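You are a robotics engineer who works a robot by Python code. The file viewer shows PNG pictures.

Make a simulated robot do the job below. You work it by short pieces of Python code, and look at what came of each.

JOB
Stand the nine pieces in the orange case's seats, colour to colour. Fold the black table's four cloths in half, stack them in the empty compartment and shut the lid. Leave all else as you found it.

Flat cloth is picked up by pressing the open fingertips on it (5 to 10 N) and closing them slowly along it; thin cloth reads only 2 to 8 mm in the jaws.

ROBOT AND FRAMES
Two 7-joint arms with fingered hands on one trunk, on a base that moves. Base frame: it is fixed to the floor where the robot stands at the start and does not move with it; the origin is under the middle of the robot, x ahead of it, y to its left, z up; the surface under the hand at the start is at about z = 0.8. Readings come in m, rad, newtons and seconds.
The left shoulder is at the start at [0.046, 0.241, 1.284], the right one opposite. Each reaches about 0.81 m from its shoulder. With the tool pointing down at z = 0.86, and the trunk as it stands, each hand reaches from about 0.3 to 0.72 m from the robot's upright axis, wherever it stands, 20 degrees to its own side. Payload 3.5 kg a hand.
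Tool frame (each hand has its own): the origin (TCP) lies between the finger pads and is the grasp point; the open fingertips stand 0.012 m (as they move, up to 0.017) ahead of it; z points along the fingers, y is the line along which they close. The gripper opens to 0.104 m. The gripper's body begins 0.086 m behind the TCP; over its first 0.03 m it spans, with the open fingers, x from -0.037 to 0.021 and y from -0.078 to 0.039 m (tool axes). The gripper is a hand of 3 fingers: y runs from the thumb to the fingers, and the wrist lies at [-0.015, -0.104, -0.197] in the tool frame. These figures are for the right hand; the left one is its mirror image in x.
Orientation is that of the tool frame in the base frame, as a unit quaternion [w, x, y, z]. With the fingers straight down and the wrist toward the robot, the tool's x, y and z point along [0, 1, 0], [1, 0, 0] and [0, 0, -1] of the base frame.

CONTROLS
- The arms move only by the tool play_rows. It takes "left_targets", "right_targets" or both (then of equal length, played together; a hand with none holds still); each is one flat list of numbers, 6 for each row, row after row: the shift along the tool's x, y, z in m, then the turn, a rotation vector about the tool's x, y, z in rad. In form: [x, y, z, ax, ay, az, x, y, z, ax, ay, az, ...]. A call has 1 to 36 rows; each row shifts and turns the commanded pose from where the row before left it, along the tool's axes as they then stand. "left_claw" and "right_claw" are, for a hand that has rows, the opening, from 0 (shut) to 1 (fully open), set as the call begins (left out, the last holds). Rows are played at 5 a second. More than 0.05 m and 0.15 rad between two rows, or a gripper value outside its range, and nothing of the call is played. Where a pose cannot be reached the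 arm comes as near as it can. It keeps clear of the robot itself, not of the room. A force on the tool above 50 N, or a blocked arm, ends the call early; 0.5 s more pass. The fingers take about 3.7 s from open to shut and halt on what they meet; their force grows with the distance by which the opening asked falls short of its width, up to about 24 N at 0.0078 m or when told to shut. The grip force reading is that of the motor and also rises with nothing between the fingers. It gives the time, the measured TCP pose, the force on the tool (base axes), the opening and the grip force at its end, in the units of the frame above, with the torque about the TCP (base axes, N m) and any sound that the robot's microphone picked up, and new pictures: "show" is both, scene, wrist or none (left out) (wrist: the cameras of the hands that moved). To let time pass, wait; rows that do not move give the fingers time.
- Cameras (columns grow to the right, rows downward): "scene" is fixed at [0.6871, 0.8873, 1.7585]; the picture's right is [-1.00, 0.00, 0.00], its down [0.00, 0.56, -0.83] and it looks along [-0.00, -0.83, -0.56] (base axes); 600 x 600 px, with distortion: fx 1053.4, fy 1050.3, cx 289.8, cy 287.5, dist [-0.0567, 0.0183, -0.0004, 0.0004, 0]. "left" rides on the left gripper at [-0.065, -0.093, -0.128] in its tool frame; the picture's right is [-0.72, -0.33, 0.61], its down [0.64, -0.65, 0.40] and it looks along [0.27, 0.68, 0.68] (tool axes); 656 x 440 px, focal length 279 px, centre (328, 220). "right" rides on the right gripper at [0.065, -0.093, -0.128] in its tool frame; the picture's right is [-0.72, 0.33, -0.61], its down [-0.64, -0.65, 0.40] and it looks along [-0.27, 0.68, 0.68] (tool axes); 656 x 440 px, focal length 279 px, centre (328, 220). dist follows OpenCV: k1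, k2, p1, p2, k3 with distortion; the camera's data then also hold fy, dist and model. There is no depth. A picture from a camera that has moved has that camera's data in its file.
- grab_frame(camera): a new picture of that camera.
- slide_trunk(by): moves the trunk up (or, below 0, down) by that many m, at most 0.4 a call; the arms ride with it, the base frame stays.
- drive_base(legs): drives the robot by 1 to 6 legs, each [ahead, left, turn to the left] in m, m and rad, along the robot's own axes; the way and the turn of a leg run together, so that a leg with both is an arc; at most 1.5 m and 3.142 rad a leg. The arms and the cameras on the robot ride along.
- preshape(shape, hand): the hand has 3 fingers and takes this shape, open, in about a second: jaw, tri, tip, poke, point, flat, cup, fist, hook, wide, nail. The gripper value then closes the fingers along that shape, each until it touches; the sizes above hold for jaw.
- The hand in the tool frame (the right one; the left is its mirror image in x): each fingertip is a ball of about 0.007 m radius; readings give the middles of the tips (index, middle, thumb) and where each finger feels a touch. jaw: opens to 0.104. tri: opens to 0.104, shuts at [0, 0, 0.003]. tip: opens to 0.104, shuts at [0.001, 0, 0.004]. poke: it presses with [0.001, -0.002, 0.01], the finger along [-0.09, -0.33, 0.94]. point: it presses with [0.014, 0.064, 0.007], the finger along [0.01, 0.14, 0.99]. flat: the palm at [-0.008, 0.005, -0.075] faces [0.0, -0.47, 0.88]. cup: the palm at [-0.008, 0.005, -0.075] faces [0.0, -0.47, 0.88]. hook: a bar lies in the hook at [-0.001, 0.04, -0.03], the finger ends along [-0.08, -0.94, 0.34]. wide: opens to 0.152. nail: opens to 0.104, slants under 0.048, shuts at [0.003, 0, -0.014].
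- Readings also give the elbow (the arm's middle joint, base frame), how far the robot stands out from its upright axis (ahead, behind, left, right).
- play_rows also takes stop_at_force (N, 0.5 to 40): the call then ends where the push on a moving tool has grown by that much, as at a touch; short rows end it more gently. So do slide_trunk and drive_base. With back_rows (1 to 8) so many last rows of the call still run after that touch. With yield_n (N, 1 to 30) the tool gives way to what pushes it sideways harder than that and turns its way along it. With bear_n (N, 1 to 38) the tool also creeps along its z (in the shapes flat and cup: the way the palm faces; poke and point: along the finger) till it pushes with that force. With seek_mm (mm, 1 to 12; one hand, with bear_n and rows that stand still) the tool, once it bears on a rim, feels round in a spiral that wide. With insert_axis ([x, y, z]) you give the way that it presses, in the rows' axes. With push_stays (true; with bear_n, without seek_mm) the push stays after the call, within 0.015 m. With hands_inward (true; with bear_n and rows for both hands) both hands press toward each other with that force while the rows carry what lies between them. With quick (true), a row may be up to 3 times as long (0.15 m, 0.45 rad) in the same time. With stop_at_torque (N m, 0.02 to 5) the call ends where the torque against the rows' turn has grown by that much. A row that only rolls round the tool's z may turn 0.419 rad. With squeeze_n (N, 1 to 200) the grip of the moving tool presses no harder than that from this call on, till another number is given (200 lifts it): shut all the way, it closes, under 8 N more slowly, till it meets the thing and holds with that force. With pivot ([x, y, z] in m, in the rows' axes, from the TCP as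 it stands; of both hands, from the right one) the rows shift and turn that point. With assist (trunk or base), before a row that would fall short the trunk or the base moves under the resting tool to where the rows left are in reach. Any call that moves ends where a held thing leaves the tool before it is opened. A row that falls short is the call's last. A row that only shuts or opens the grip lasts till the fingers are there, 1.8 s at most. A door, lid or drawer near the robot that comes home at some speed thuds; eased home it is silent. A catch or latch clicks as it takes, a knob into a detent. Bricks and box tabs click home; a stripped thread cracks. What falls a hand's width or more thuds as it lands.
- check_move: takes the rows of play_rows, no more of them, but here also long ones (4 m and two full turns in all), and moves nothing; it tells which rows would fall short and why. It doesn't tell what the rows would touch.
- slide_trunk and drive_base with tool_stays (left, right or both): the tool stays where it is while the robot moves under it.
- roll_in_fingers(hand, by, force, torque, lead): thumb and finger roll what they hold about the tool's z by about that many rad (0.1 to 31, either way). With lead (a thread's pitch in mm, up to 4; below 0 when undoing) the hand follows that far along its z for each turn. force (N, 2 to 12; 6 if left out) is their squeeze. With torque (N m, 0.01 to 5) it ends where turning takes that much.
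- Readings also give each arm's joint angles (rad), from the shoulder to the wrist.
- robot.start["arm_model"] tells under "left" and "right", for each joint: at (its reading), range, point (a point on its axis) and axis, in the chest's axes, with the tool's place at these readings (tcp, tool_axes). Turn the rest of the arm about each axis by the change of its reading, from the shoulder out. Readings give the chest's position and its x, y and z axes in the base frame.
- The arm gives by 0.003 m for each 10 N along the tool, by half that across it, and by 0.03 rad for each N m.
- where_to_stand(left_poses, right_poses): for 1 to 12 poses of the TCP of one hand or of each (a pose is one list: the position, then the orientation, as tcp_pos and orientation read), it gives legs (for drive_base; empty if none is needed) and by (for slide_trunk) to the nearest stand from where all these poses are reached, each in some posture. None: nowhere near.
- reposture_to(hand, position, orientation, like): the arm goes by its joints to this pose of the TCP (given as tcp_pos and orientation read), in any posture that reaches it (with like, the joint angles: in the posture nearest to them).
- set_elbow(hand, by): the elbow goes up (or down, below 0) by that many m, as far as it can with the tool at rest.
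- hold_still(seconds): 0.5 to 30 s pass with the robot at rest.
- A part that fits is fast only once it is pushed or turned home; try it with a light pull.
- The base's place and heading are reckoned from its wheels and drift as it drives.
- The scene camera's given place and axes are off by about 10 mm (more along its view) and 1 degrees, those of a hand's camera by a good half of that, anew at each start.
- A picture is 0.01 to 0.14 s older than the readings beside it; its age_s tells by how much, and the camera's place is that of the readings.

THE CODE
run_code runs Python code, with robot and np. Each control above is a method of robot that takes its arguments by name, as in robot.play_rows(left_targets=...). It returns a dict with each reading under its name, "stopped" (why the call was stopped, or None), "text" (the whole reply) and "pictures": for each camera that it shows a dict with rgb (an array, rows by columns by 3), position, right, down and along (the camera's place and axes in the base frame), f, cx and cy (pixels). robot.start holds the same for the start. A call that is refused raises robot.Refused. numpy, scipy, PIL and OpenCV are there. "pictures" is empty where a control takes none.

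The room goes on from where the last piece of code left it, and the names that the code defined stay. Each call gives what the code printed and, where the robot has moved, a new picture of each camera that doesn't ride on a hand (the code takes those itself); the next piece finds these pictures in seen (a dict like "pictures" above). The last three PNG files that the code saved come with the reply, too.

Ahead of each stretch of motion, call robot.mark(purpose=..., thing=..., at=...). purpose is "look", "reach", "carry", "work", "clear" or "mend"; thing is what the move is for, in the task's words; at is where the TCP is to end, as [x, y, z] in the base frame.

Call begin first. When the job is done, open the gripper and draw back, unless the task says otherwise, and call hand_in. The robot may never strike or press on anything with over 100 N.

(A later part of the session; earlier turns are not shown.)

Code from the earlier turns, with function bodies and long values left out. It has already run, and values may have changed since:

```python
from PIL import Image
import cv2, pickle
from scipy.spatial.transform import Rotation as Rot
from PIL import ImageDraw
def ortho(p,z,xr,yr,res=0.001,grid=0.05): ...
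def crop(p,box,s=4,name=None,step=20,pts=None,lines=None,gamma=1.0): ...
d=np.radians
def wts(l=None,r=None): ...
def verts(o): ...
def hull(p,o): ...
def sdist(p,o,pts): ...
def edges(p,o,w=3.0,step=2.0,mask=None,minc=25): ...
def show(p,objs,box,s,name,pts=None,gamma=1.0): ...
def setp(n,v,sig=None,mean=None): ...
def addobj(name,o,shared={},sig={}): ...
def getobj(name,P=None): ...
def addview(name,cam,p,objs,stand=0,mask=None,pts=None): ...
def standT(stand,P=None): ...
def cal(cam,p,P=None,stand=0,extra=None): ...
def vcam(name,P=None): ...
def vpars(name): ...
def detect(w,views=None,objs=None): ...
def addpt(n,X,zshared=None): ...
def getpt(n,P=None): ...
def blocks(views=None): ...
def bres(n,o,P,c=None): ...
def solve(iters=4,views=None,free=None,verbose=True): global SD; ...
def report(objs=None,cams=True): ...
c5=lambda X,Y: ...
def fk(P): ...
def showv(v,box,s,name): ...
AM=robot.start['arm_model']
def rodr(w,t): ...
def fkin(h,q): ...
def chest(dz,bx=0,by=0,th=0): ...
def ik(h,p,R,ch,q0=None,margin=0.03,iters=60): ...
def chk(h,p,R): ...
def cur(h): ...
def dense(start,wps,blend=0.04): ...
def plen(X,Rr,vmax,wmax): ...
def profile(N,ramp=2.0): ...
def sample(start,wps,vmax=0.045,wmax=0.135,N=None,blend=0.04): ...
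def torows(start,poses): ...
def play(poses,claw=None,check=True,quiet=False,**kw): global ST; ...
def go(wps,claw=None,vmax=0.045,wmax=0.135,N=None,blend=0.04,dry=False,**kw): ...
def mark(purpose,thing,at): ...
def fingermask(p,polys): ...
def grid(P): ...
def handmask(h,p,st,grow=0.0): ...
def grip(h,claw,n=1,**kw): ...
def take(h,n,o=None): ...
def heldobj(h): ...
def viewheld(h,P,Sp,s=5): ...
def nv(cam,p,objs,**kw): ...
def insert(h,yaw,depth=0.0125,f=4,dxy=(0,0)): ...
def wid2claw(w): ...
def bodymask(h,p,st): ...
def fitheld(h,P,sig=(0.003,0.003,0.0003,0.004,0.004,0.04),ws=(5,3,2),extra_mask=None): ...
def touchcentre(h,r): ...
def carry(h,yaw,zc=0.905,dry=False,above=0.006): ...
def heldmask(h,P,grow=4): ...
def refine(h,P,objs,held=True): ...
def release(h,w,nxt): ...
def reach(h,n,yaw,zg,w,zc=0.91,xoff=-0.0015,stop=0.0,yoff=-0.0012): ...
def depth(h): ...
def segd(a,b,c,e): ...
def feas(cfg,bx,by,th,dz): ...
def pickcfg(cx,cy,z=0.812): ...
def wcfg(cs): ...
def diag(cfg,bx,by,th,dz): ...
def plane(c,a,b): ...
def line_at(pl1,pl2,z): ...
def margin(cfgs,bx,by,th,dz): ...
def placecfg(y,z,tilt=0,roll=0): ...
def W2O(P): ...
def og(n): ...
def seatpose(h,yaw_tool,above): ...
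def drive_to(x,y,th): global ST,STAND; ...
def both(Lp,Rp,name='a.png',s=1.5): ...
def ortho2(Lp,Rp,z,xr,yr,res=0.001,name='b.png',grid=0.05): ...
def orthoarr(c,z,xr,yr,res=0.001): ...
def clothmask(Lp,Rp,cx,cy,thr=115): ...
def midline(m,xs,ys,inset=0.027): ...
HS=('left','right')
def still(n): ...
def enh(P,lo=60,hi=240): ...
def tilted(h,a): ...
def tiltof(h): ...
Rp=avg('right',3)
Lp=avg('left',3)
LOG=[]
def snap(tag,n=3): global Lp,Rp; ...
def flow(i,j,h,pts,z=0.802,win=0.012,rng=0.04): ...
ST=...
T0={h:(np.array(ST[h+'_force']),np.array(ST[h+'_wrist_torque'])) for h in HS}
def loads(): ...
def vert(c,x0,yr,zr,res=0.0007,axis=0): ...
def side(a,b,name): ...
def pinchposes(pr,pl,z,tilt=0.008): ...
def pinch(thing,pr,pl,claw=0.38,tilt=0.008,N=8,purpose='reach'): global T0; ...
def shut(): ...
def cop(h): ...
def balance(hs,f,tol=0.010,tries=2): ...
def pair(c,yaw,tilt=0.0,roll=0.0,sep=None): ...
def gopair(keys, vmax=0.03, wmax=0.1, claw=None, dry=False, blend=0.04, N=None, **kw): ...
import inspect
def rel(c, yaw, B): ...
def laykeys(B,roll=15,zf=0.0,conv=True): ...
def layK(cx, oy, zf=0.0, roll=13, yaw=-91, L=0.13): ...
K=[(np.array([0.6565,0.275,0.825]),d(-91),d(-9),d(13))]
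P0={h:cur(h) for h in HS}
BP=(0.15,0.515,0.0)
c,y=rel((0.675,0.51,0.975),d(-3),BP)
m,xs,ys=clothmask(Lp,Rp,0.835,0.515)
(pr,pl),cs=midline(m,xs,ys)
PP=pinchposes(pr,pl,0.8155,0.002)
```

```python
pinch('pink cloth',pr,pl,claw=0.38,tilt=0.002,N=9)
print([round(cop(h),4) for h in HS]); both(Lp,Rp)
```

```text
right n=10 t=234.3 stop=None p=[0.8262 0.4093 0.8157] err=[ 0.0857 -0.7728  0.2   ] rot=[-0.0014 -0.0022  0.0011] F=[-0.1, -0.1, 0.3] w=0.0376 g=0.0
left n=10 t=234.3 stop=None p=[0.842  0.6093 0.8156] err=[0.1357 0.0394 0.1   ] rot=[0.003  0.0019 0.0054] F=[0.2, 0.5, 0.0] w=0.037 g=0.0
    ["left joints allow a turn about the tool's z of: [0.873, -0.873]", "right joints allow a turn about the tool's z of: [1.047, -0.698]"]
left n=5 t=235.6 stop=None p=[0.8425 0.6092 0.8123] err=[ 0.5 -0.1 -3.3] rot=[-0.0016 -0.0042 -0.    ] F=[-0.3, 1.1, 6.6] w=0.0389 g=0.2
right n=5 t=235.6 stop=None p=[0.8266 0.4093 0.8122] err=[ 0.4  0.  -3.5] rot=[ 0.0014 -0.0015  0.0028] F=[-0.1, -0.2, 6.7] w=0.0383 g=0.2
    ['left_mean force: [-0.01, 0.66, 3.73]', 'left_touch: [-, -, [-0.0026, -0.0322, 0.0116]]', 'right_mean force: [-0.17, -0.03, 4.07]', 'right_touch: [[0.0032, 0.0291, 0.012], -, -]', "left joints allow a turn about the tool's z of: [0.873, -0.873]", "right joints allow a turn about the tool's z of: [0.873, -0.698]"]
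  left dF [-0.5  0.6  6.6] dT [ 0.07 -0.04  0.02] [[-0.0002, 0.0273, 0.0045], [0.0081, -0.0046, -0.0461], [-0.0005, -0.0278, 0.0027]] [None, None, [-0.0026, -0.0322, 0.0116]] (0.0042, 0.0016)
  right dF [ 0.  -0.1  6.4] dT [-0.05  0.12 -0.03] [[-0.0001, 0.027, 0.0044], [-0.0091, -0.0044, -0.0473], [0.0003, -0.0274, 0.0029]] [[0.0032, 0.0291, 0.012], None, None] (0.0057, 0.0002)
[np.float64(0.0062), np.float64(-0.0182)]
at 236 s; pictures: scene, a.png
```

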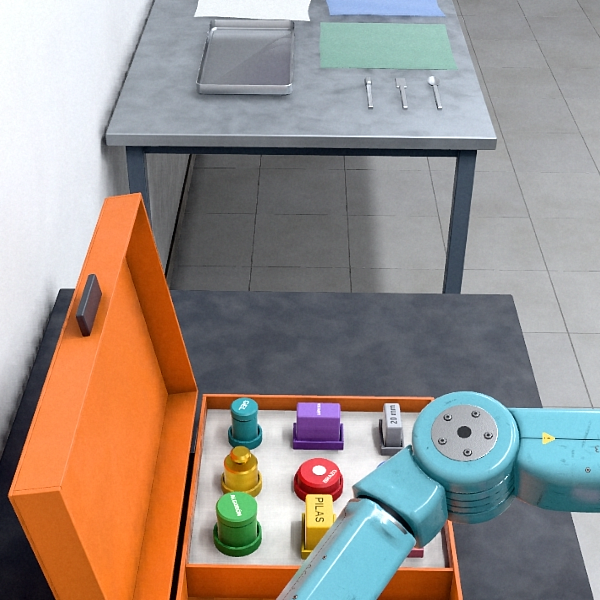

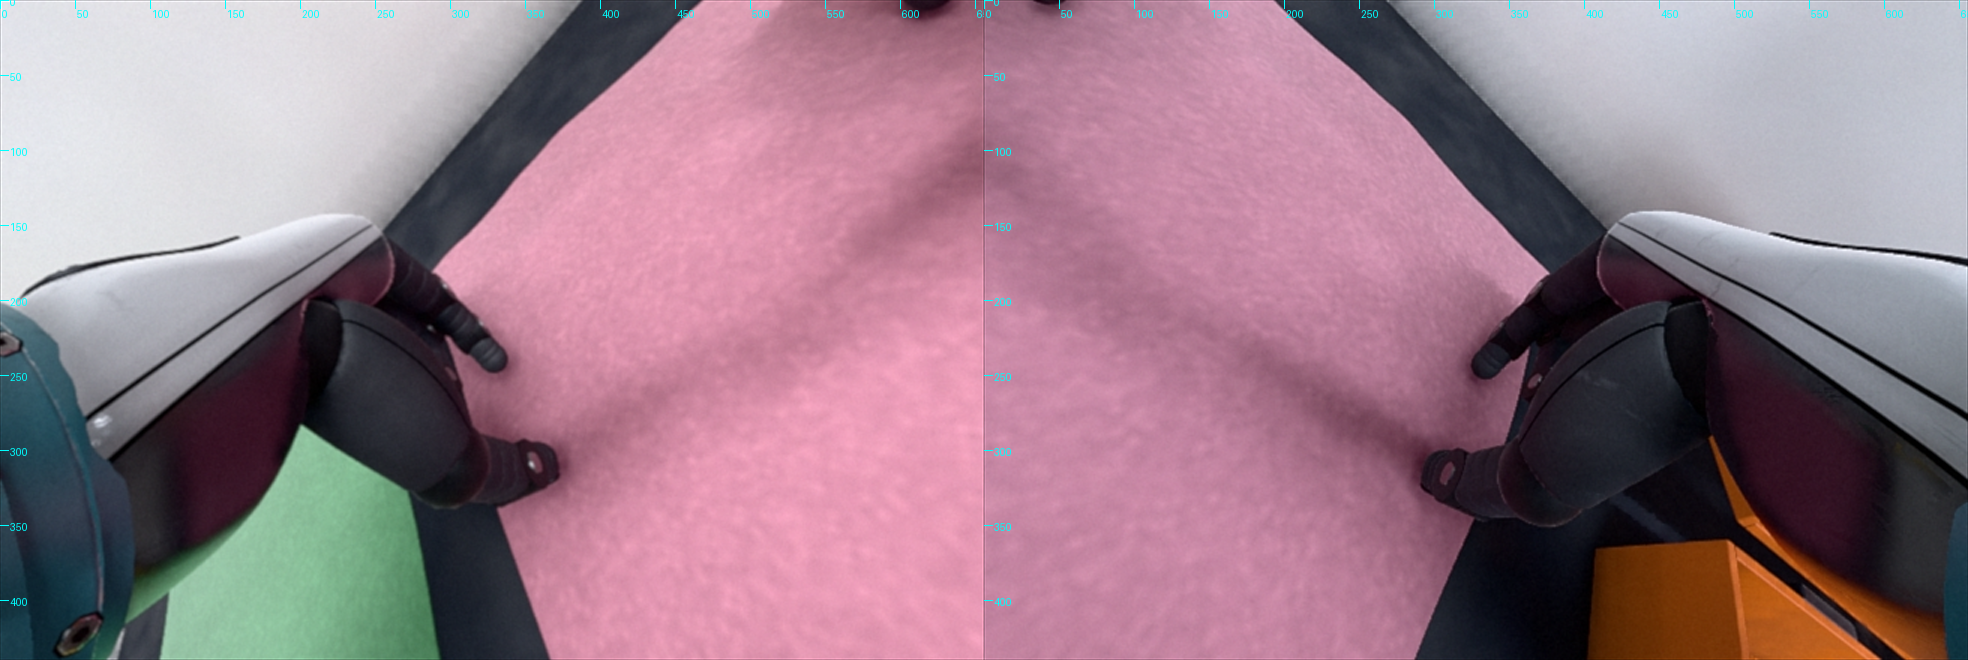

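```python
for tag,a,b,S in LOG:
    if tag in('pressed','closed'):
        print(tag,S['t'])
        for h in HS:
            R=Rot.from_quat(np.roll(S[h+'_orientation'],-1)).as_matrix()
            print('   ',h,S[h+'_shape'],'z',S[h+'_tcp_pos'][2],'tilt',round(float(R[2,1]),4),'F',S[h+'_force'],'T',S[h+'_wrist_torque'],'touch',S.get(h+'_touch'),S[h+'_fingertips'][0],S[h+'_fingertips'][2])
print(T0); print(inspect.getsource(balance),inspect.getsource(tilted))
```

```text
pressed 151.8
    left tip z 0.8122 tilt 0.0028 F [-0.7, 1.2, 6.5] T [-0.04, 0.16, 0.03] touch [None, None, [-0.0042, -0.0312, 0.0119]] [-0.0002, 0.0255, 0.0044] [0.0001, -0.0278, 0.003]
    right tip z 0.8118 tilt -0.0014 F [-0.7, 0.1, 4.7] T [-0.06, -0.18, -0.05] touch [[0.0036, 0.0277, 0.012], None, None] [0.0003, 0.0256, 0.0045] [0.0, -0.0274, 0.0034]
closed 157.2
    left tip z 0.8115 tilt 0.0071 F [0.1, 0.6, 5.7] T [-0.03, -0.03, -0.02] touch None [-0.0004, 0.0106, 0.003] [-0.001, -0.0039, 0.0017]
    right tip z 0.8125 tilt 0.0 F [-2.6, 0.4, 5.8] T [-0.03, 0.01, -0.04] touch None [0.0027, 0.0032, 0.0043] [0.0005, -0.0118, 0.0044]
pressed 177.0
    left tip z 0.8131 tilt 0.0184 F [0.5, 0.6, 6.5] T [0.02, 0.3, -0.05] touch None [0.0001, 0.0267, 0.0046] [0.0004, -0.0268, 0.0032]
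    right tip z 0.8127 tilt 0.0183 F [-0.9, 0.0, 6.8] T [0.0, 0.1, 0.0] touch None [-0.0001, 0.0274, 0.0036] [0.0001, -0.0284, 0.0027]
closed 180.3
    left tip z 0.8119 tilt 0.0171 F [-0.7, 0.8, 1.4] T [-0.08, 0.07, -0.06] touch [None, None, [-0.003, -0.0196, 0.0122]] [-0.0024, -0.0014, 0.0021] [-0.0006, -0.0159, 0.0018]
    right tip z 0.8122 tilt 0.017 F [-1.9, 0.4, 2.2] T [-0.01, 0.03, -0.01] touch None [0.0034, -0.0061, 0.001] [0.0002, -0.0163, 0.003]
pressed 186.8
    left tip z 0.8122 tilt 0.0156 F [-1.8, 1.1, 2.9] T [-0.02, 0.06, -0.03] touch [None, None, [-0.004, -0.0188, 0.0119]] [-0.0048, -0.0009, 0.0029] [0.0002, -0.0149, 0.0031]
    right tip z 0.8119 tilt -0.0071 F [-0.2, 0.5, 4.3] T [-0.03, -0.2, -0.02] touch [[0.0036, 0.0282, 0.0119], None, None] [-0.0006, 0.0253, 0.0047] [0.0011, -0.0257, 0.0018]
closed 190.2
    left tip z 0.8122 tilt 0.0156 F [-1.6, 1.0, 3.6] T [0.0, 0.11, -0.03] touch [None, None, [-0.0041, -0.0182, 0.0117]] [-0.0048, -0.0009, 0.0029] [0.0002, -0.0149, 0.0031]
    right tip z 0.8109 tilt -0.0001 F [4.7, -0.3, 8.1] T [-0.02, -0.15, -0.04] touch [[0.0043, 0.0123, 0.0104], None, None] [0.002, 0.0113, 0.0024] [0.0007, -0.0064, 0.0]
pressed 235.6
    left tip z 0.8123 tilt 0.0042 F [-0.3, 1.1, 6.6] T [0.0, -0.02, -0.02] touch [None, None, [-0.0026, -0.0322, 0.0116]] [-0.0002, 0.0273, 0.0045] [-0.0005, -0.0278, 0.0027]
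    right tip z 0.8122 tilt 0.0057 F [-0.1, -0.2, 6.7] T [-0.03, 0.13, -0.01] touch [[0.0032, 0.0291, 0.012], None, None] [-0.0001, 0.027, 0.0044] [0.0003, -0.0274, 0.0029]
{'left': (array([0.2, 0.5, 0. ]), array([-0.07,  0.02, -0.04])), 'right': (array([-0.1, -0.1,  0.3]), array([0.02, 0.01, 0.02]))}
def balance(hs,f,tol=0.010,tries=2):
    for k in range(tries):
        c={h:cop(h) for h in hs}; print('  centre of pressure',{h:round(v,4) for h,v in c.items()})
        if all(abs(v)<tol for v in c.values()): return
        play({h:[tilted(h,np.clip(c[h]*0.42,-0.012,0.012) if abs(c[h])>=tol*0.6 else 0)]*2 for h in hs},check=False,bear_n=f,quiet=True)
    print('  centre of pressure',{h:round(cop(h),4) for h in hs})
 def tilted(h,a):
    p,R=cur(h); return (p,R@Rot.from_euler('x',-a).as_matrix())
at 236 s; pictures: none, as the robot has not moved
```

```python
mark('work','pink cloth',cur('right')[0])
play({'left':[cur('left')]*9,'right':[tilted('right',-0.004)]*9},claw={h:0 for h in HS},check=False,bear_n=6.5,squeeze_n=7.5); loads()
def gap(h):
    t=np.array(ST[h+'_fingertips']); return round(float(np.linalg.norm(t[0]-t[2])),4)
print([gap(h) for h in HS])
snap('closed',1); both(Lp,Rp)
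```

```text
left n=9 t=237.9 stop=None p=[0.843  0.6085 0.8125] err=[ 0.5 -0.7  0.2] rot=[-0.0017 -0.007  -0.0015] F=[1.9, 0.4, 6.0] w=0.0196 g=0.1
right n=9 t=237.9 stop=None p=[0.8253 0.4101 0.8117] err=[-1.3  0.8 -0.5] rot=[ 0.0001  0.0073 -0.0085] F=[-1.2, 0.4, 2.4] w=0.0044 g=7.7
    ['left_mean force: [1.47, 0.16, 6.19]', 'left_touch: [[-0.0022, 0.0274, 0.0129], -, -]', 'right_mean force: [2.04, -0.04, 6.14]', "left joints allow a turn about the tool's z of: [0.873, -0.873]", "right joints allow a turn about the tool's z of: [0.873, -0.698]"]
  left dF [ 1.7 -0.1  6. ] dT [-0.02 -0.15 -0.01] [[0.0, 0.026, 0.0043], [0.0081, -0.0046, -0.0461], [0.0003, -0.0097, 0.0027]] [[-0.0022, 0.0274, 0.0129], None, None] (0.0113, 0.0004)
  right dF [-1.1  0.5  2.1] dT [-0.04  0.03 -0.04] [[0.003, -0.0046, 0.0019], [-0.0091, -0.004, -0.0494], [0.0001, -0.0201, 0.002]] None (-0.0057, -0.0002)
[0.0357, 0.0158]
at 238 s; pictures: scene, a.png
```

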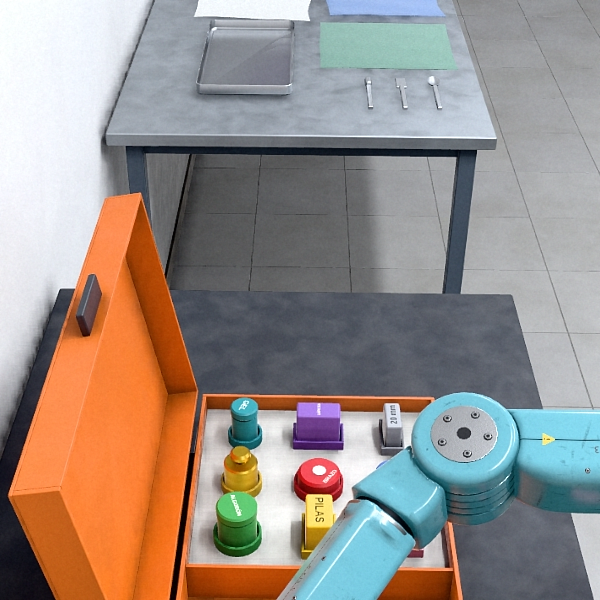

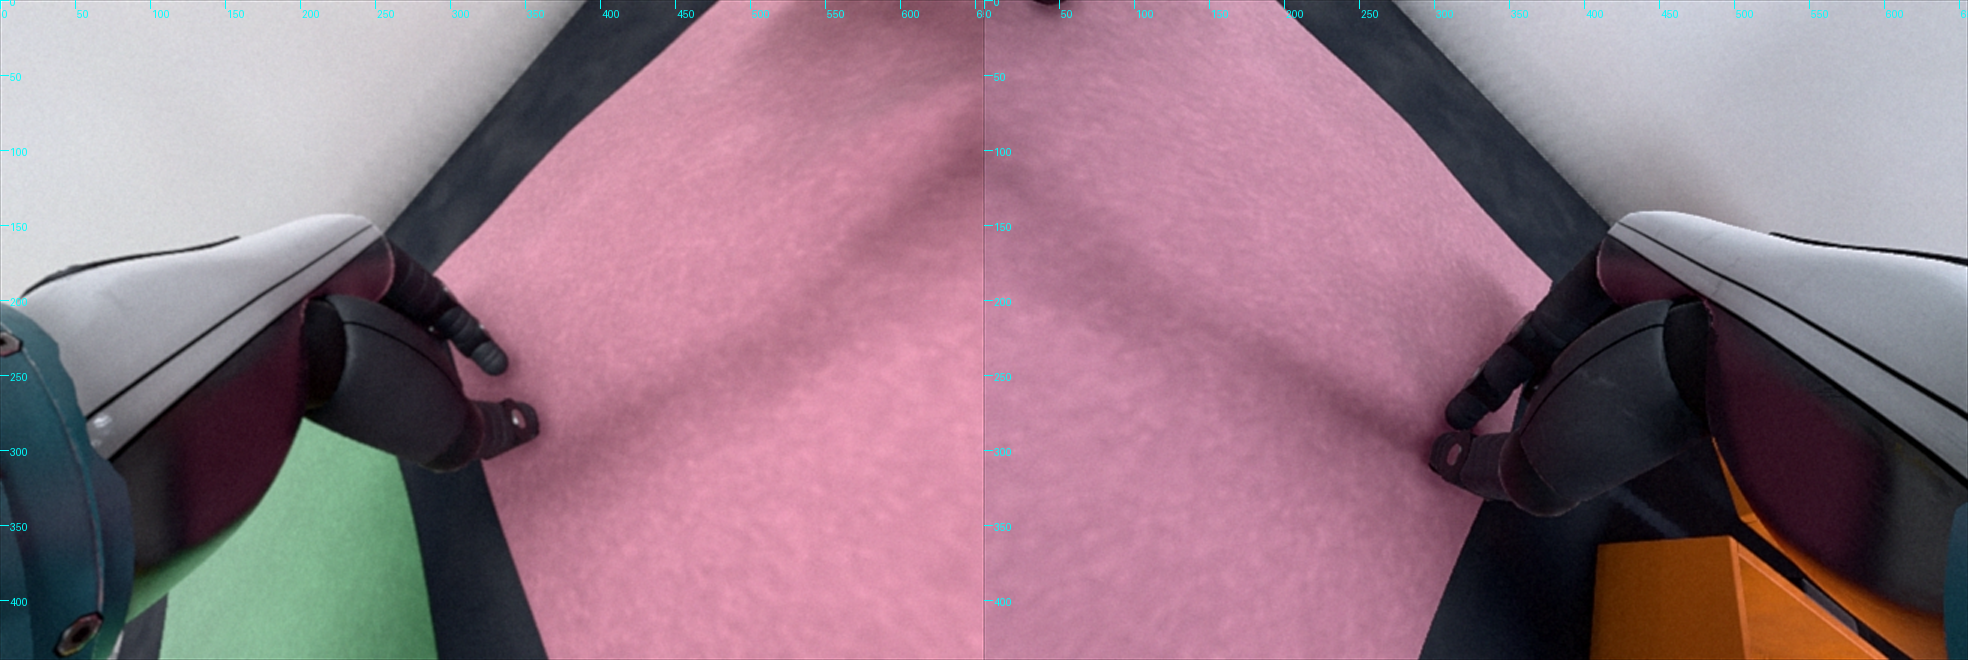

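```python
L0,R0=LOG[-2][1],LOG[-2][2]
snap('closed2',3)
a=ortho(cal('left',enh(L0)),0.802,(0.72,1.0),(0.36,0.66),0.0006); b=ortho(cal('left',enh(Lp)),0.802,(0.72,1.0),(0.36,0.66),0.0006)
c=ortho(cal('right',enh(R0)),0.802,(0.72,1.0),(0.36,0.66),0.0006); e=ortho(cal('right',enh(Rp)),0.802,(0.72,1.0),(0.36,0.66),0.0006)
im=Image.new('RGB',(a.width*2+10,a.height*2+10))
for i,k in enumerate((a,b,c,e)): im.paste(k,((i%2)*(a.width+10),(i//2)*(a.height+10)))
im.save('b.png')
side(crop(enh(Lp),(270,170,430,330),s=5),crop(enh(Rp),(240,190,400,350),s=5),'c.png')
r=robot.grab_frame(camera='left'); print({k:v for k,v in r.items() if k not in('pictures','text')})
```

```text
{'stopped': None, 'taken': ''}
at 240 s; pictures: b.png, c.png
```

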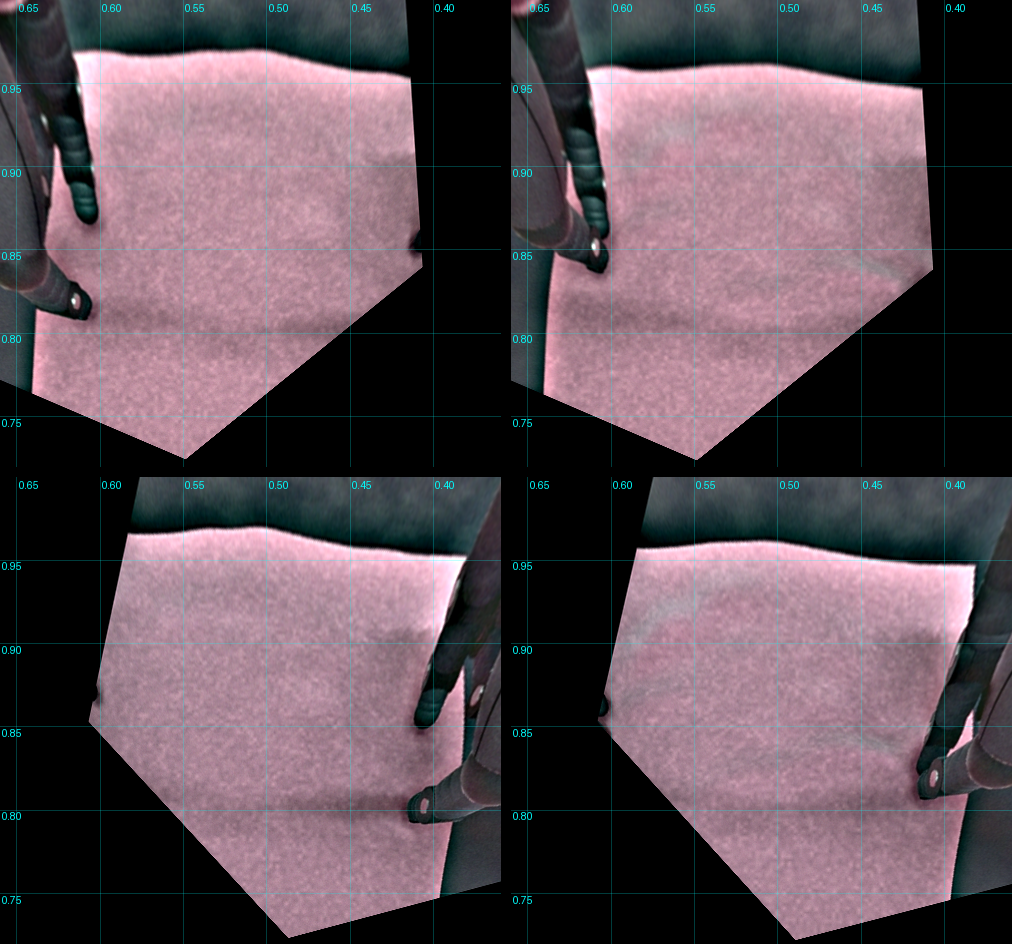

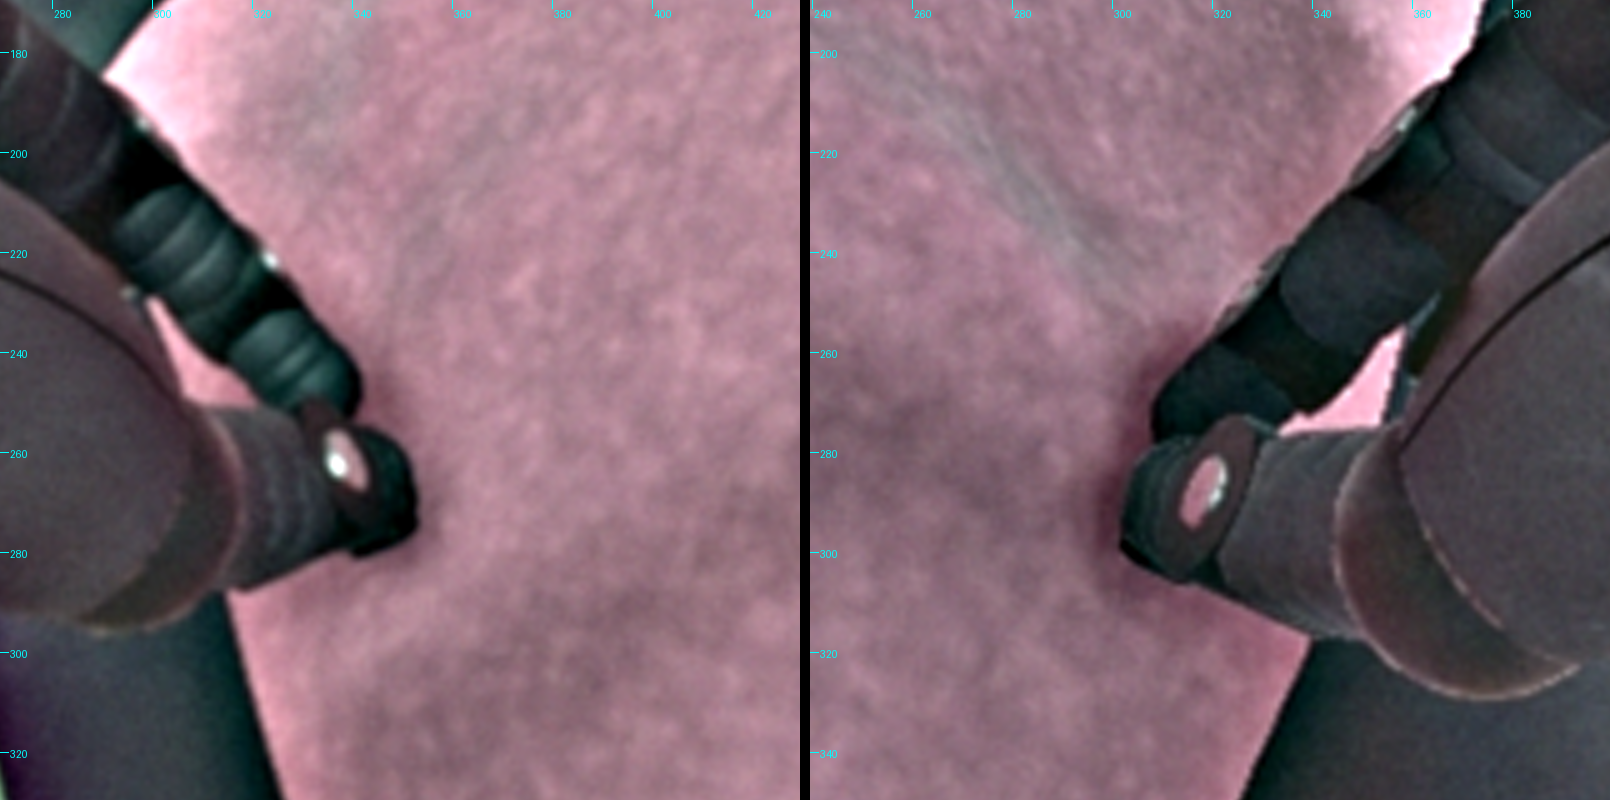

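```python
def hp(a,s1=0.8,s2=6):
    g=a.astype(np.float32).mean(-1); return cv2.GaussianBlur(g,(0,0),s1)-cv2.GaussianBlur(g,(0,0),s2)
def sweep(Lp,Rp,xr,yr,zs,win=7):
    best=None; S=[]
    for z in zs:
        a=orthoarr(cal('left',Lp),z,xr,yr); b=orthoarr(cal('right',Rp),z,xr,yr)
        A,B=hp(a[0]),hp(b[0]); G=lambda v:cv2.GaussianBlur(v,(0,0),win)
        S.append(np.where(a[1]&b[1],G(A*B)/np.sqrt(G(A*A)*G(B*B)+1e-3),-1))
    S=np.array(S); return np.array(zs)[S.argmax(0)],S.max(0),a[2],a[3]
snap('closed3',8)
def heightpic(Lp,Rp,xr,yr,z1=0.835,name='b.png',win=6):
    Z,C,xs,ys=sweep(Lp,Rp,xr,yr,np.arange(0.796,z1,0.001),win)
    v=np.clip((Z-0.8)/(z1-0.8),0,1); col=cv2.applyColorMap((v*255).astype(np.uint8),cv2.COLORMAP_TURBO)[...,::-1].copy(); col[C<0.3]=0
    if xs[0]<xs[-1]: col=col[::-1]
    if ys[0]<ys[-1]: col=col[:,::-1]
    im=Image.fromarray(col).resize((col.shape[1]*3,col.shape[0]*3),Image.NEAREST); dd=ImageDraw.Draw(im)
    for x in np.arange(np.ceil(xr[0]/.02)*.02,xr[1],.02): dd.text((2,(xr[1]-x)*3000-5),f'{x:.2f}',fill='white')
    for y in np.arange(np.ceil(yr[0]/.05)*.05,yr[1],.05): dd.text(((yr[1]-y)*3000-8,2),f'{y:.2f}',fill='white')
    im.save(name); return Z,C,xs,ys
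Z,C,xs,ys=heightpic(Lp,Rp,(0.72,0.98),(0.39,0.63))
```

```text
at 240 s; pictures: b.png
```

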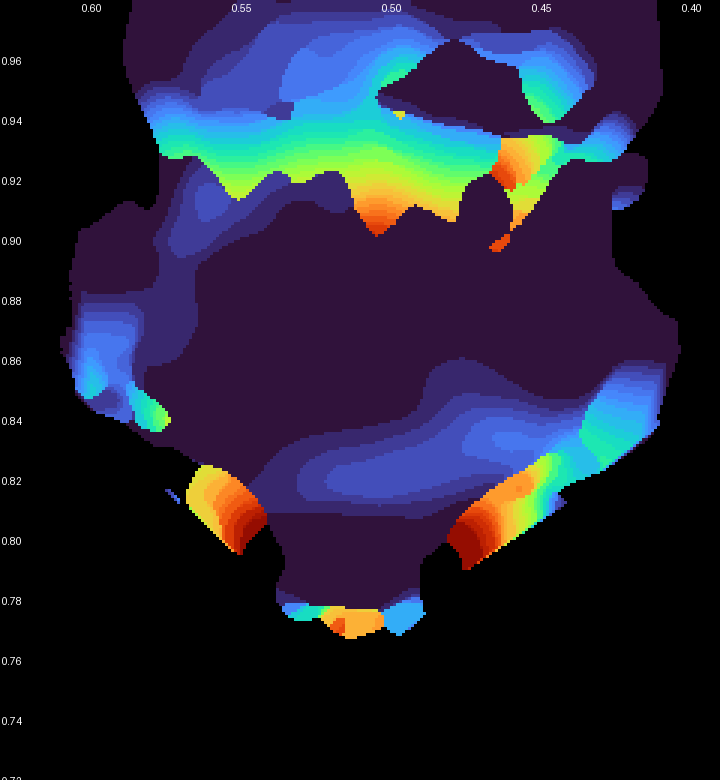

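```python
def flowpic(h,P0,P1,xr,yr):
    a=orthoarr(cal(h,P0),0.801,xr,yr,0.0005); b=orthoarr(cal(h,P1),0.801,xr,yr,0.0005)
    A,B=hp(a[0],1.0,8),hp(b[0],1.0,8); A=np.clip(A,-6,6); B=np.clip(B,-6,6); xs,ys=a[2],a[3]; out=[]
    w=18; s=60
    for i in range(w,len(xs)-w,24):
        row=[]
        for j in range(w,len(ys)-w,30):
            if not a[1][i-w:i+w,j-w:j+w].all() or a[0][i-w:i+w,j-w:j+w,0].min()<100: row.append('    .     '); continue
            i0,j0=max(0,i-w-s),max(0,j-w-16); r=cv2.matchTemplate(B[i0:i+w+s,j0:j+w+16],A[i-w:i+w,j-w:j+w],cv2.TM_CCOEFF_NORMED)
            k=np.unravel_index(r.argmax(),r.shape)
            row.append(f'{(k[0]+i0-(i-w))*0.5:+5.1f},{(k[1]+j0-(j-w))*0.5:+4.0f}' if r.max()>0.42 else '    ?     ')
        out.append(f'{xs[i]:.3f} '+' '.join(row[::-1]))
    print('      '+' '.join(f'{ys[j]:10.3f}' for j in range(w,len(ys)-w,30))[::1].split('x')[0] if False else '      '+' '.join([f'{ys[j]:10.3f}' for j in range(w,len(ys)-w,30)][::-1]))
    print('\n'.join(out[::-1]))
flowpic('left',L0,Lp,(0.75,0.95),(0.52,0.645))
flowpic('right',R0,Rp,(0.74,0.94),(0.385,0.51))
for tag,a,b,S in LOG[:14]:
    print(tag,S['t'])
    for h in HS:
        R=Rot.from_quat(np.roll(S[h+'_orientation'],-1)).as_matrix()
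        print('   ',h,S[h+'_shape'],'z',S[h+'_tcp_pos'][2],'tilt',round(float(R[2,1]),4),'F',S[h+'_force'],'g',S[h+'_gripper_force'],'touch',S.get(h+'_touch'),S[h+'_fingertips'])
```

```text
0.634      0.619      0.604      0.589      0.574      0.559      0.544      0.529
0.939     .          .          .       -9.5,  +0  -8.5,  +0  -8.0,  +2  -5.5,  +2  -4.5,  +1
0.927     .          .          .       -9.5,  +0  -7.0,  +1  -4.5,  +1  -5.0,  +1  -5.0,  +1
0.915     .          .          .       -8.5,  -0  -5.0,  +1  -4.5,  +1  -5.5,  +1  -5.5,  +1
0.903     .          .          .       -7.5,  +0  -5.5,  +1  -5.5,  +2  -5.5,  +1  -5.5,  +1
0.891     .          .          .       -7.5,  +0  -6.0,  +1  -5.5,  +1  -5.5,  +1  -5.0,  +1
0.879     .          .          .       -6.5,  +0  -5.0,  +1  -4.5,  +1  -4.5,  +1  -4.5,  +0
0.867     .          .          .       -5.5,  +0  -3.5,  +1  -3.5,  +0  -4.0,  +0  -3.5,  +0
0.855     .       -6.0,  -6     ?       -4.5,  +0  -3.5,  +0  -3.5,  +0  -3.5,  +0  -3.0,  +0
0.843     .          .       +1.0,  +8  -3.5,  +0  -3.0,  +0  -2.5,  +0  -2.5,  +0  -2.0,  +0
0.831     .          .          .       -2.0,  +0  -2.0,  +0  -2.0,  +0  -1.5,  +0  -1.0,  +0
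0.819     .          .          .       -1.5,  +0  -1.5,  +0  -1.0,  +0  -0.5,  +0  +0.5,  +0
0.807     .          .          .       -1.0,  +0  -0.5,  +0  -0.5,  +0  +0.5,  +0  +0.5,  +0
0.795     .       -0.5,  +0  -0.5,  +0  -0.5,  +0  +0.0,  +0  +0.0,  +0  +0.5,  +0  +0.5,  +0
0.783     .       -0.5,  +0  +0.0,  +0  +0.0,  +0  +0.0,  +0  +0.0,  +0  +0.5,  +0  +0.5,  +0
0.771     .       +0.0,  -0  +0.0,  -0  +0.0,  -0  +0.0,  -0  +0.5,  -0  +0.5,  -0  +0.5,  +0
0.759     .          .          .       +0.0,  -0  +0.0,  -0  +0.5,  -0  +0.5,  -0  +1.0,  +0
           0.499      0.484      0.469      0.454      0.439      0.424      0.409      0.394
0.929  -6.0,  +1  -6.0,  +1  -6.0,  +2  -5.5,  +2  -6.0,  +2  -5.5,  +2  -5.5,  +1     .     
0.917  -5.5,  +1  -6.0,  +1  -5.5,  +1  -5.0,  +1  -5.5,  +1  -5.0,  +2  -0.5,  -5     .     
0.905  -5.5,  +1  -5.5,  +1  -5.0,  +1  -4.5,  +1  -5.0,  +1  -5.0,  +2  -0.5,  -6     .     
0.893  -5.0,  +1  -4.5,  +1  -4.5,  +1  -4.5,  +1  -4.5,  +1  -5.0,  +1     .          .     
0.881  -4.0,  +1  -3.5,  +0  -3.5,  +1  -4.0,  +1  -4.5,  +1  -5.0,  +1     .          .     
0.869  -3.0,  +1  -3.0,  +0  -3.0,  +1  -3.5,  +1  -4.0,  +1  -4.5,  +1     .          .     
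0.857  -2.5,  +0  -2.0,  +0  -2.5,  +0  -2.5,  +1  -3.5,  +1  -3.5,  +0     .          .     
0.845  -1.5,  +0  +0.0,  +0 +11.5,  +2     ?       -1.5,  +0  -2.5,  +0     .          .     
0.833  +0.0,  +0  +1.5,  +0  +3.0,  +0  +3.5,  -0  +3.0,  -2     ?          ?          .     
0.821  +2.0,  +1  +2.0,  +0  +2.5,  +0  +2.5,  -0  +3.0,  -2 +25.0,  +2     .          .     
0.809  +1.0,  +0  +1.5,  +0  +1.5,  +0  +2.0,  +0  +2.5,  -0     .          .          .     
0.797  +0.5,  +0  +1.0,  +0  +1.0,  +0  +1.5,  +0  +2.5,  -0     .          .          .     
0.785  +1.0,  +0  +1.5,  +0  +1.5,  -0  +2.0,  -0  +2.0,  -0  +3.0,  +0     .          .     
0.773  +1.5,  -0  +1.5,  -0  +2.0,  -0  +2.0,  -0  +2.5,  -0  +3.0,  +0  +3.0,  +0     .     
0.761  +1.5,  -0  +1.5,  -0  +2.0,  -0  +2.0,  -0  +2.5,  -0  +3.0,  -0  +3.0,  -0     .     
0.749     .       +1.5,  -0  +2.0,  -0  +2.5,  -0  +2.5,  -0     .          .          .     
before stroke 137.2
    left jaw z 0.8131 tilt 0.0085 F [3.8, -1.0, 6.9] g 24.1 touch None [[-0.0057, -0.0023, 0.0036], [0.0125, 0.0091, 0.005], [0.0043, 0.005, 0.0007]]
    right jaw z 0.8105 tilt 0.0297 F [-2.0, 0.2, 5.6] g 0.1 touch [None, None, [0.0004, -0.0592, 0.0091]] [[0.0059, 0.057, 0.0031], [-0.0111, 0.0587, 0.0037], [-0.0006, -0.0585, 0.0028]]
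slow stroke 144.0
    left jaw z 0.8117 tilt 0.0 F [-5.0, -0.3, 7.7] g 23.9 touch None [[-0.0057, -0.0023, 0.0036], [0.0119, 0.0058, 0.0029], [0.0039, 0.0051, 0.0008]]
    right jaw z 0.8104 tilt 0.0311 F [-0.6, -0.3, 4.6] g 0.0 touch [None, None, [0.0002, -0.06, 0.009]] [[0.0059, 0.057, 0.0031], [-0.0111, 0.0587, 0.0037], [0.0005, -0.0589, 0.0013]]
tip 147.3
    left tip z 0.8442 tilt 0.0014 F [0.4, 0.3, 0.0] g 0.0 touch None [[0.0, 0.0594, 0.0016], [0.0089, -0.0028, -0.0471], [-0.0004, -0.0597, 0.0023]]
    right tip z 0.8422 tilt -0.0127 F [-0.3, 0.2, -0.1] g 0.0 touch None [[0.0, 0.0579, 0.0026], [-0.0095, -0.0037, -0.0456], [0.0005, -0.0589, 0.0013]]
pressed 151.8
    left tip z 0.8122 tilt 0.0028 F [-0.7, 1.2, 6.5] g 0.2 touch [None, None, [-0.0042, -0.0312, 0.0119]] [[-0.0002, 0.0255, 0.0044], [0.0084, -0.0037, -0.0477], [0.0001, -0.0278, 0.003]]
    right tip z 0.8118 tilt -0.0014 F [-0.7, 0.1, 4.7] g 0.0 touch [[0.0036, 0.0277, 0.012], None, None] [[0.0003, 0.0256, 0.0045], [-0.0088, -0.0034, -0.0469], [0.0, -0.0274, 0.0034]]
closed 157.2
    left tip z 0.8115 tilt 0.0071 F [0.1, 0.6, 5.7] g 7.9 touch None [[-0.0004, 0.0106, 0.003], [0.0081, -0.0016, -0.0585], [-0.001, -0.0039, 0.0017]]
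    right tip z 0.8125 tilt 0.0 F [-2.6, 0.4, 5.8] g 7.0 touch None [[0.0027, 0.0032, 0.0043], [-0.0087, -0.0033, -0.0578], [0.0005, -0.0118, 0.0044]]
lifted 158.8
    left tip z 0.8486 tilt 0.0014 F [0.8, 0.7, -0.3] g 7.4 touch None [[-0.0004, 0.0106, 0.003], [0.0081, -0.0016, -0.0585], [-0.001, -0.0039, 0.0017]]
    right tip z 0.8491 tilt -0.0 F [-0.4, 0.3, -0.4] g 8.0 touch None [[0.0027, 0.0032, 0.0043], [-0.0087, -0.0033, -0.0578], [0.0005, -0.0118, 0.0044]]
hang 161.8
    left tip z 1.04 tilt 0.2095 F [0.1, 0.5, 0.2] g 7.4 touch None [[-0.0004, 0.0106, 0.003], [0.0081, -0.0016, -0.0585], [-0.001, -0.0039, 0.0017]]
    right tip z 1.0398 tilt 0.2055 F [-0.4, -0.1, 0.4] g 7.0 touch None [[0.0027, 0.0032, 0.0043], [-0.0087, -0.0033, -0.0578], [0.0005, -0.0118, 0.0044]]
hang2 161.8
    left tip z 1.04 tilt 0.2095 F [0.1, 0.5, 0.2] g 7.4 touch None [[-0.0004, 0.0106, 0.003], [0.0081, -0.0016, -0.0585], [-0.001, -0.0039, 0.0017]]
    right tip z 1.0398 tilt 0.2055 F [-0.4, -0.1, 0.4] g 7.0 touch None [[0.0027, 0.0032, 0.0043], [-0.0087, -0.0033, -0.0578], [0.0005, -0.0118, 0.0044]]
laid 170.1
    left tip z 0.8255 tilt 0.0876 F [-0.4, 0.5, 0.5] g 7.7 touch None [[-0.0004, 0.0106, 0.003], [0.0081, -0.0016, -0.0585], [-0.0019, -0.004, 0.0019]]
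    right tip z 0.8266 tilt 0.0876 F [-0.7, 0.2, 0.5] g 8.2 touch None [[0.0027, 0.0032, 0.0043], [-0.0087, -0.0033, -0.0578], [-0.0003, -0.0109, 0.0034]]
over 173.6
    left tip z 0.9303 tilt -0.0028 F [0.5, 0.7, 0.0] g 0.0 touch None [[0.0002, 0.0298, 0.0038], [0.0087, -0.003, -0.0485], [0.0002, -0.0309, 0.0021]]
    right tip z 0.9296 tilt 0.0014 F [-0.1, 0.3, -0.1] g 0.1 touch None [[0.0001, 0.03, 0.004], [-0.009, -0.0033, -0.0468], [0.0002, -0.0309, 0.0028]]
pressed 177.0
    left tip z 0.8131 tilt 0.0184 F [0.5, 0.6, 6.5] g 0.0 touch None [[0.0001, 0.0267, 0.0046], [0.0087, -0.0032, -0.047], [0.0004, -0.0268, 0.0032]]
    right tip z 0.8127 tilt 0.0183 F [-0.9, 0.0, 6.8] g 0.1 touch None [[-0.0001, 0.0274, 0.0036], [-0.0086, -0.004, -0.0469], [0.0001, -0.0284, 0.0027]]
closed 180.3
    left tip z 0.8119 tilt 0.0171 F [-0.7, 0.8, 1.4] g 7.5 touch [None, None, [-0.003, -0.0196, 0.0122]] [[-0.0024, -0.0014, 0.0021], [0.0091, -0.0019, -0.0581], [-0.0006, -0.0159, 0.0018]]
    right tip z 0.8122 tilt 0.017 F [-1.9, 0.4, 2.2] g 7.6 touch None [[0.0034, -0.0061, 0.001], [-0.0092, -0.0035, -0.0513], [0.0002, -0.0163, 0.003]]
pressed 186.8
    left tip z 0.8122 tilt 0.0156 F [-1.8, 1.1, 2.9] g 8.2 touch [None, None, [-0.004, -0.0188, 0.0119]] [[-0.0048, -0.0009, 0.0029], [0.0091, -0.0019, -0.0581], [0.0002, -0.0149, 0.0031]]
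    right tip z 0.8119 tilt -0.0071 F [-0.2, 0.5, 4.3] g 4.0 touch [[0.0036, 0.0282, 0.0119], None, None] [[-0.0006, 0.0253, 0.0047], [-0.0094, -0.003, -0.0469], [0.0011, -0.0257, 0.0018]]
closed 190.2
    left tip z 0.8122 tilt 0.0156 F [-1.6, 1.0, 3.6] g 7.4 touch [None, None, [-0.0041, -0.0182, 0.0117]] [[-0.0048, -0.0009, 0.0029], [0.0091, -0.0019, -0.0581], [0.0002, -0.0149, 0.0031]]
    right tip z 0.8109 tilt -0.0001 F [4.7, -0.3, 8.1] g 7.3 touch [[0.0043, 0.0123, 0.0104], None, None] [[0.002, 0.0113, 0.0024], [-0.0078, -0.0024, -0.059], [0.0007, -0.0064, 0.0]]
at 240 s; pictures: none, as the robot has not moved
```

```python
e=(pl-pr)/np.linalg.norm(pl-pr); n=np.array([e[1],-e[0]])
pr2=pr-0.008*e-0.001*n; pl2=pl+0.008*e-0.002*n
PP=pinchposes(pr2,pl2,0.8150,-0.002)
mark('mend','pink cloth',PP['right'][0])
W={h:[cur(h)[0]+[0,0,0.008],cur(h)[0]+[0,0,0.012]] for h in HS}
ps={}
for h in HS:
    p,R=PP[h]; q=cur(h)[0]
    ps[h]=[(q+[0,0,0.005],R),(q+[0,0,0.010],R)]+[(q+[0,0,0.010]+(p+[0,0,0.006]-q-[0,0,0.010])*f,R) for f in np.linspace(0.125,1,8)]+[(p+[0,0,0.003],R),(p,R)]
play(ps,claw={h:0.635 for h in HS},squeeze_n=12)
print([ST[h+'_fingertips'] for h in HS])
T0={h:(np.array(ST[h+'_force']),np.array(ST[h+'_wrist_torque'])) for h in HS}
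play(still(5),check=False,bear_n=9); loads(); print([round(cop(h),4) for h in HS])
snap('pressed',4); both(Lp,Rp)
```

```text
left n=12 t=242.7 stop=None p=[0.84   0.618  0.8122] err=[-0.5011  0.6066 -2.8   ] rot=[-0.0013  0.0051 -0.0007] F=[-0.3, 0.6, 2.8] w=0.0641 g=0.0
right n=12 t=242.7 stop=None p=[0.8256 0.4015 0.8124] err=[ 1.1132 -0.6765 -2.6   ] rot=[ 0.0011 -0.0063  0.0008] F=[-0.2, 0.2, 0.3] w=0.0664 g=0.0
    ["left joints allow a turn about the tool's z of: [0.873, -0.873]", "right joints allow a turn about the tool's z of: [1.047, -0.698]"]
[[[-0.0005, 0.0398, 0.0044], [0.0094, -0.005, -0.0468], [-0.0002, -0.041, 0.0033]], [[0.0, 0.0403, 0.0037], [-0.0092, -0.0043, -0.0468], [-0.0001, -0.0408, 0.003]]]
left n=5 t=244.2 stop=None p=[0.8399 0.6177 0.8121] err=[-0.1 -0.3 -0.1] rot=[-0.0031 -0.0084  0.0015] F=[-0.4, 0.8, 10.2] w=0.0693 g=0.0
right n=5 t=244.2 stop=None p=[0.8259 0.4011 0.8116] err=[ 0.3 -0.4 -0.8] rot=[ 0.0015  0.0014 -0.0015] F=[-0.3, -0.3, 9.9] w=0.0653 g=0.1
    ['left_mean force: [-0.3, 0.79, 7.48]', 'right_mean force: [0.06, -0.11, 7.86]', "left joints allow a turn about the tool's z of: [0.873, -0.873]", "right joints allow a turn about the tool's z of: [1.047, -0.698]"]
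  left dF [-0.1  0.2  7.4] dT [-0.02  0.02  0.01] [[-0.0005, 0.0398, 0.0044], [0.0094, -0.005, -0.0468], [-0.0002, -0.041, 0.0033]] None (0.0016, -0.0042)
  right dF [-0.1 -0.5  9.6] dT [-0.02  0.2  -0.02] [[0.0, 0.0403, 0.0037], [-0.0092, -0.0043, -0.0468], [-0.0003, -0.0422, 0.0031]] None (0.0027, 0.0029)
[np.float64(-0.0023), np.float64(-0.0206)]
at 244 s; pictures: scene, a.png
```

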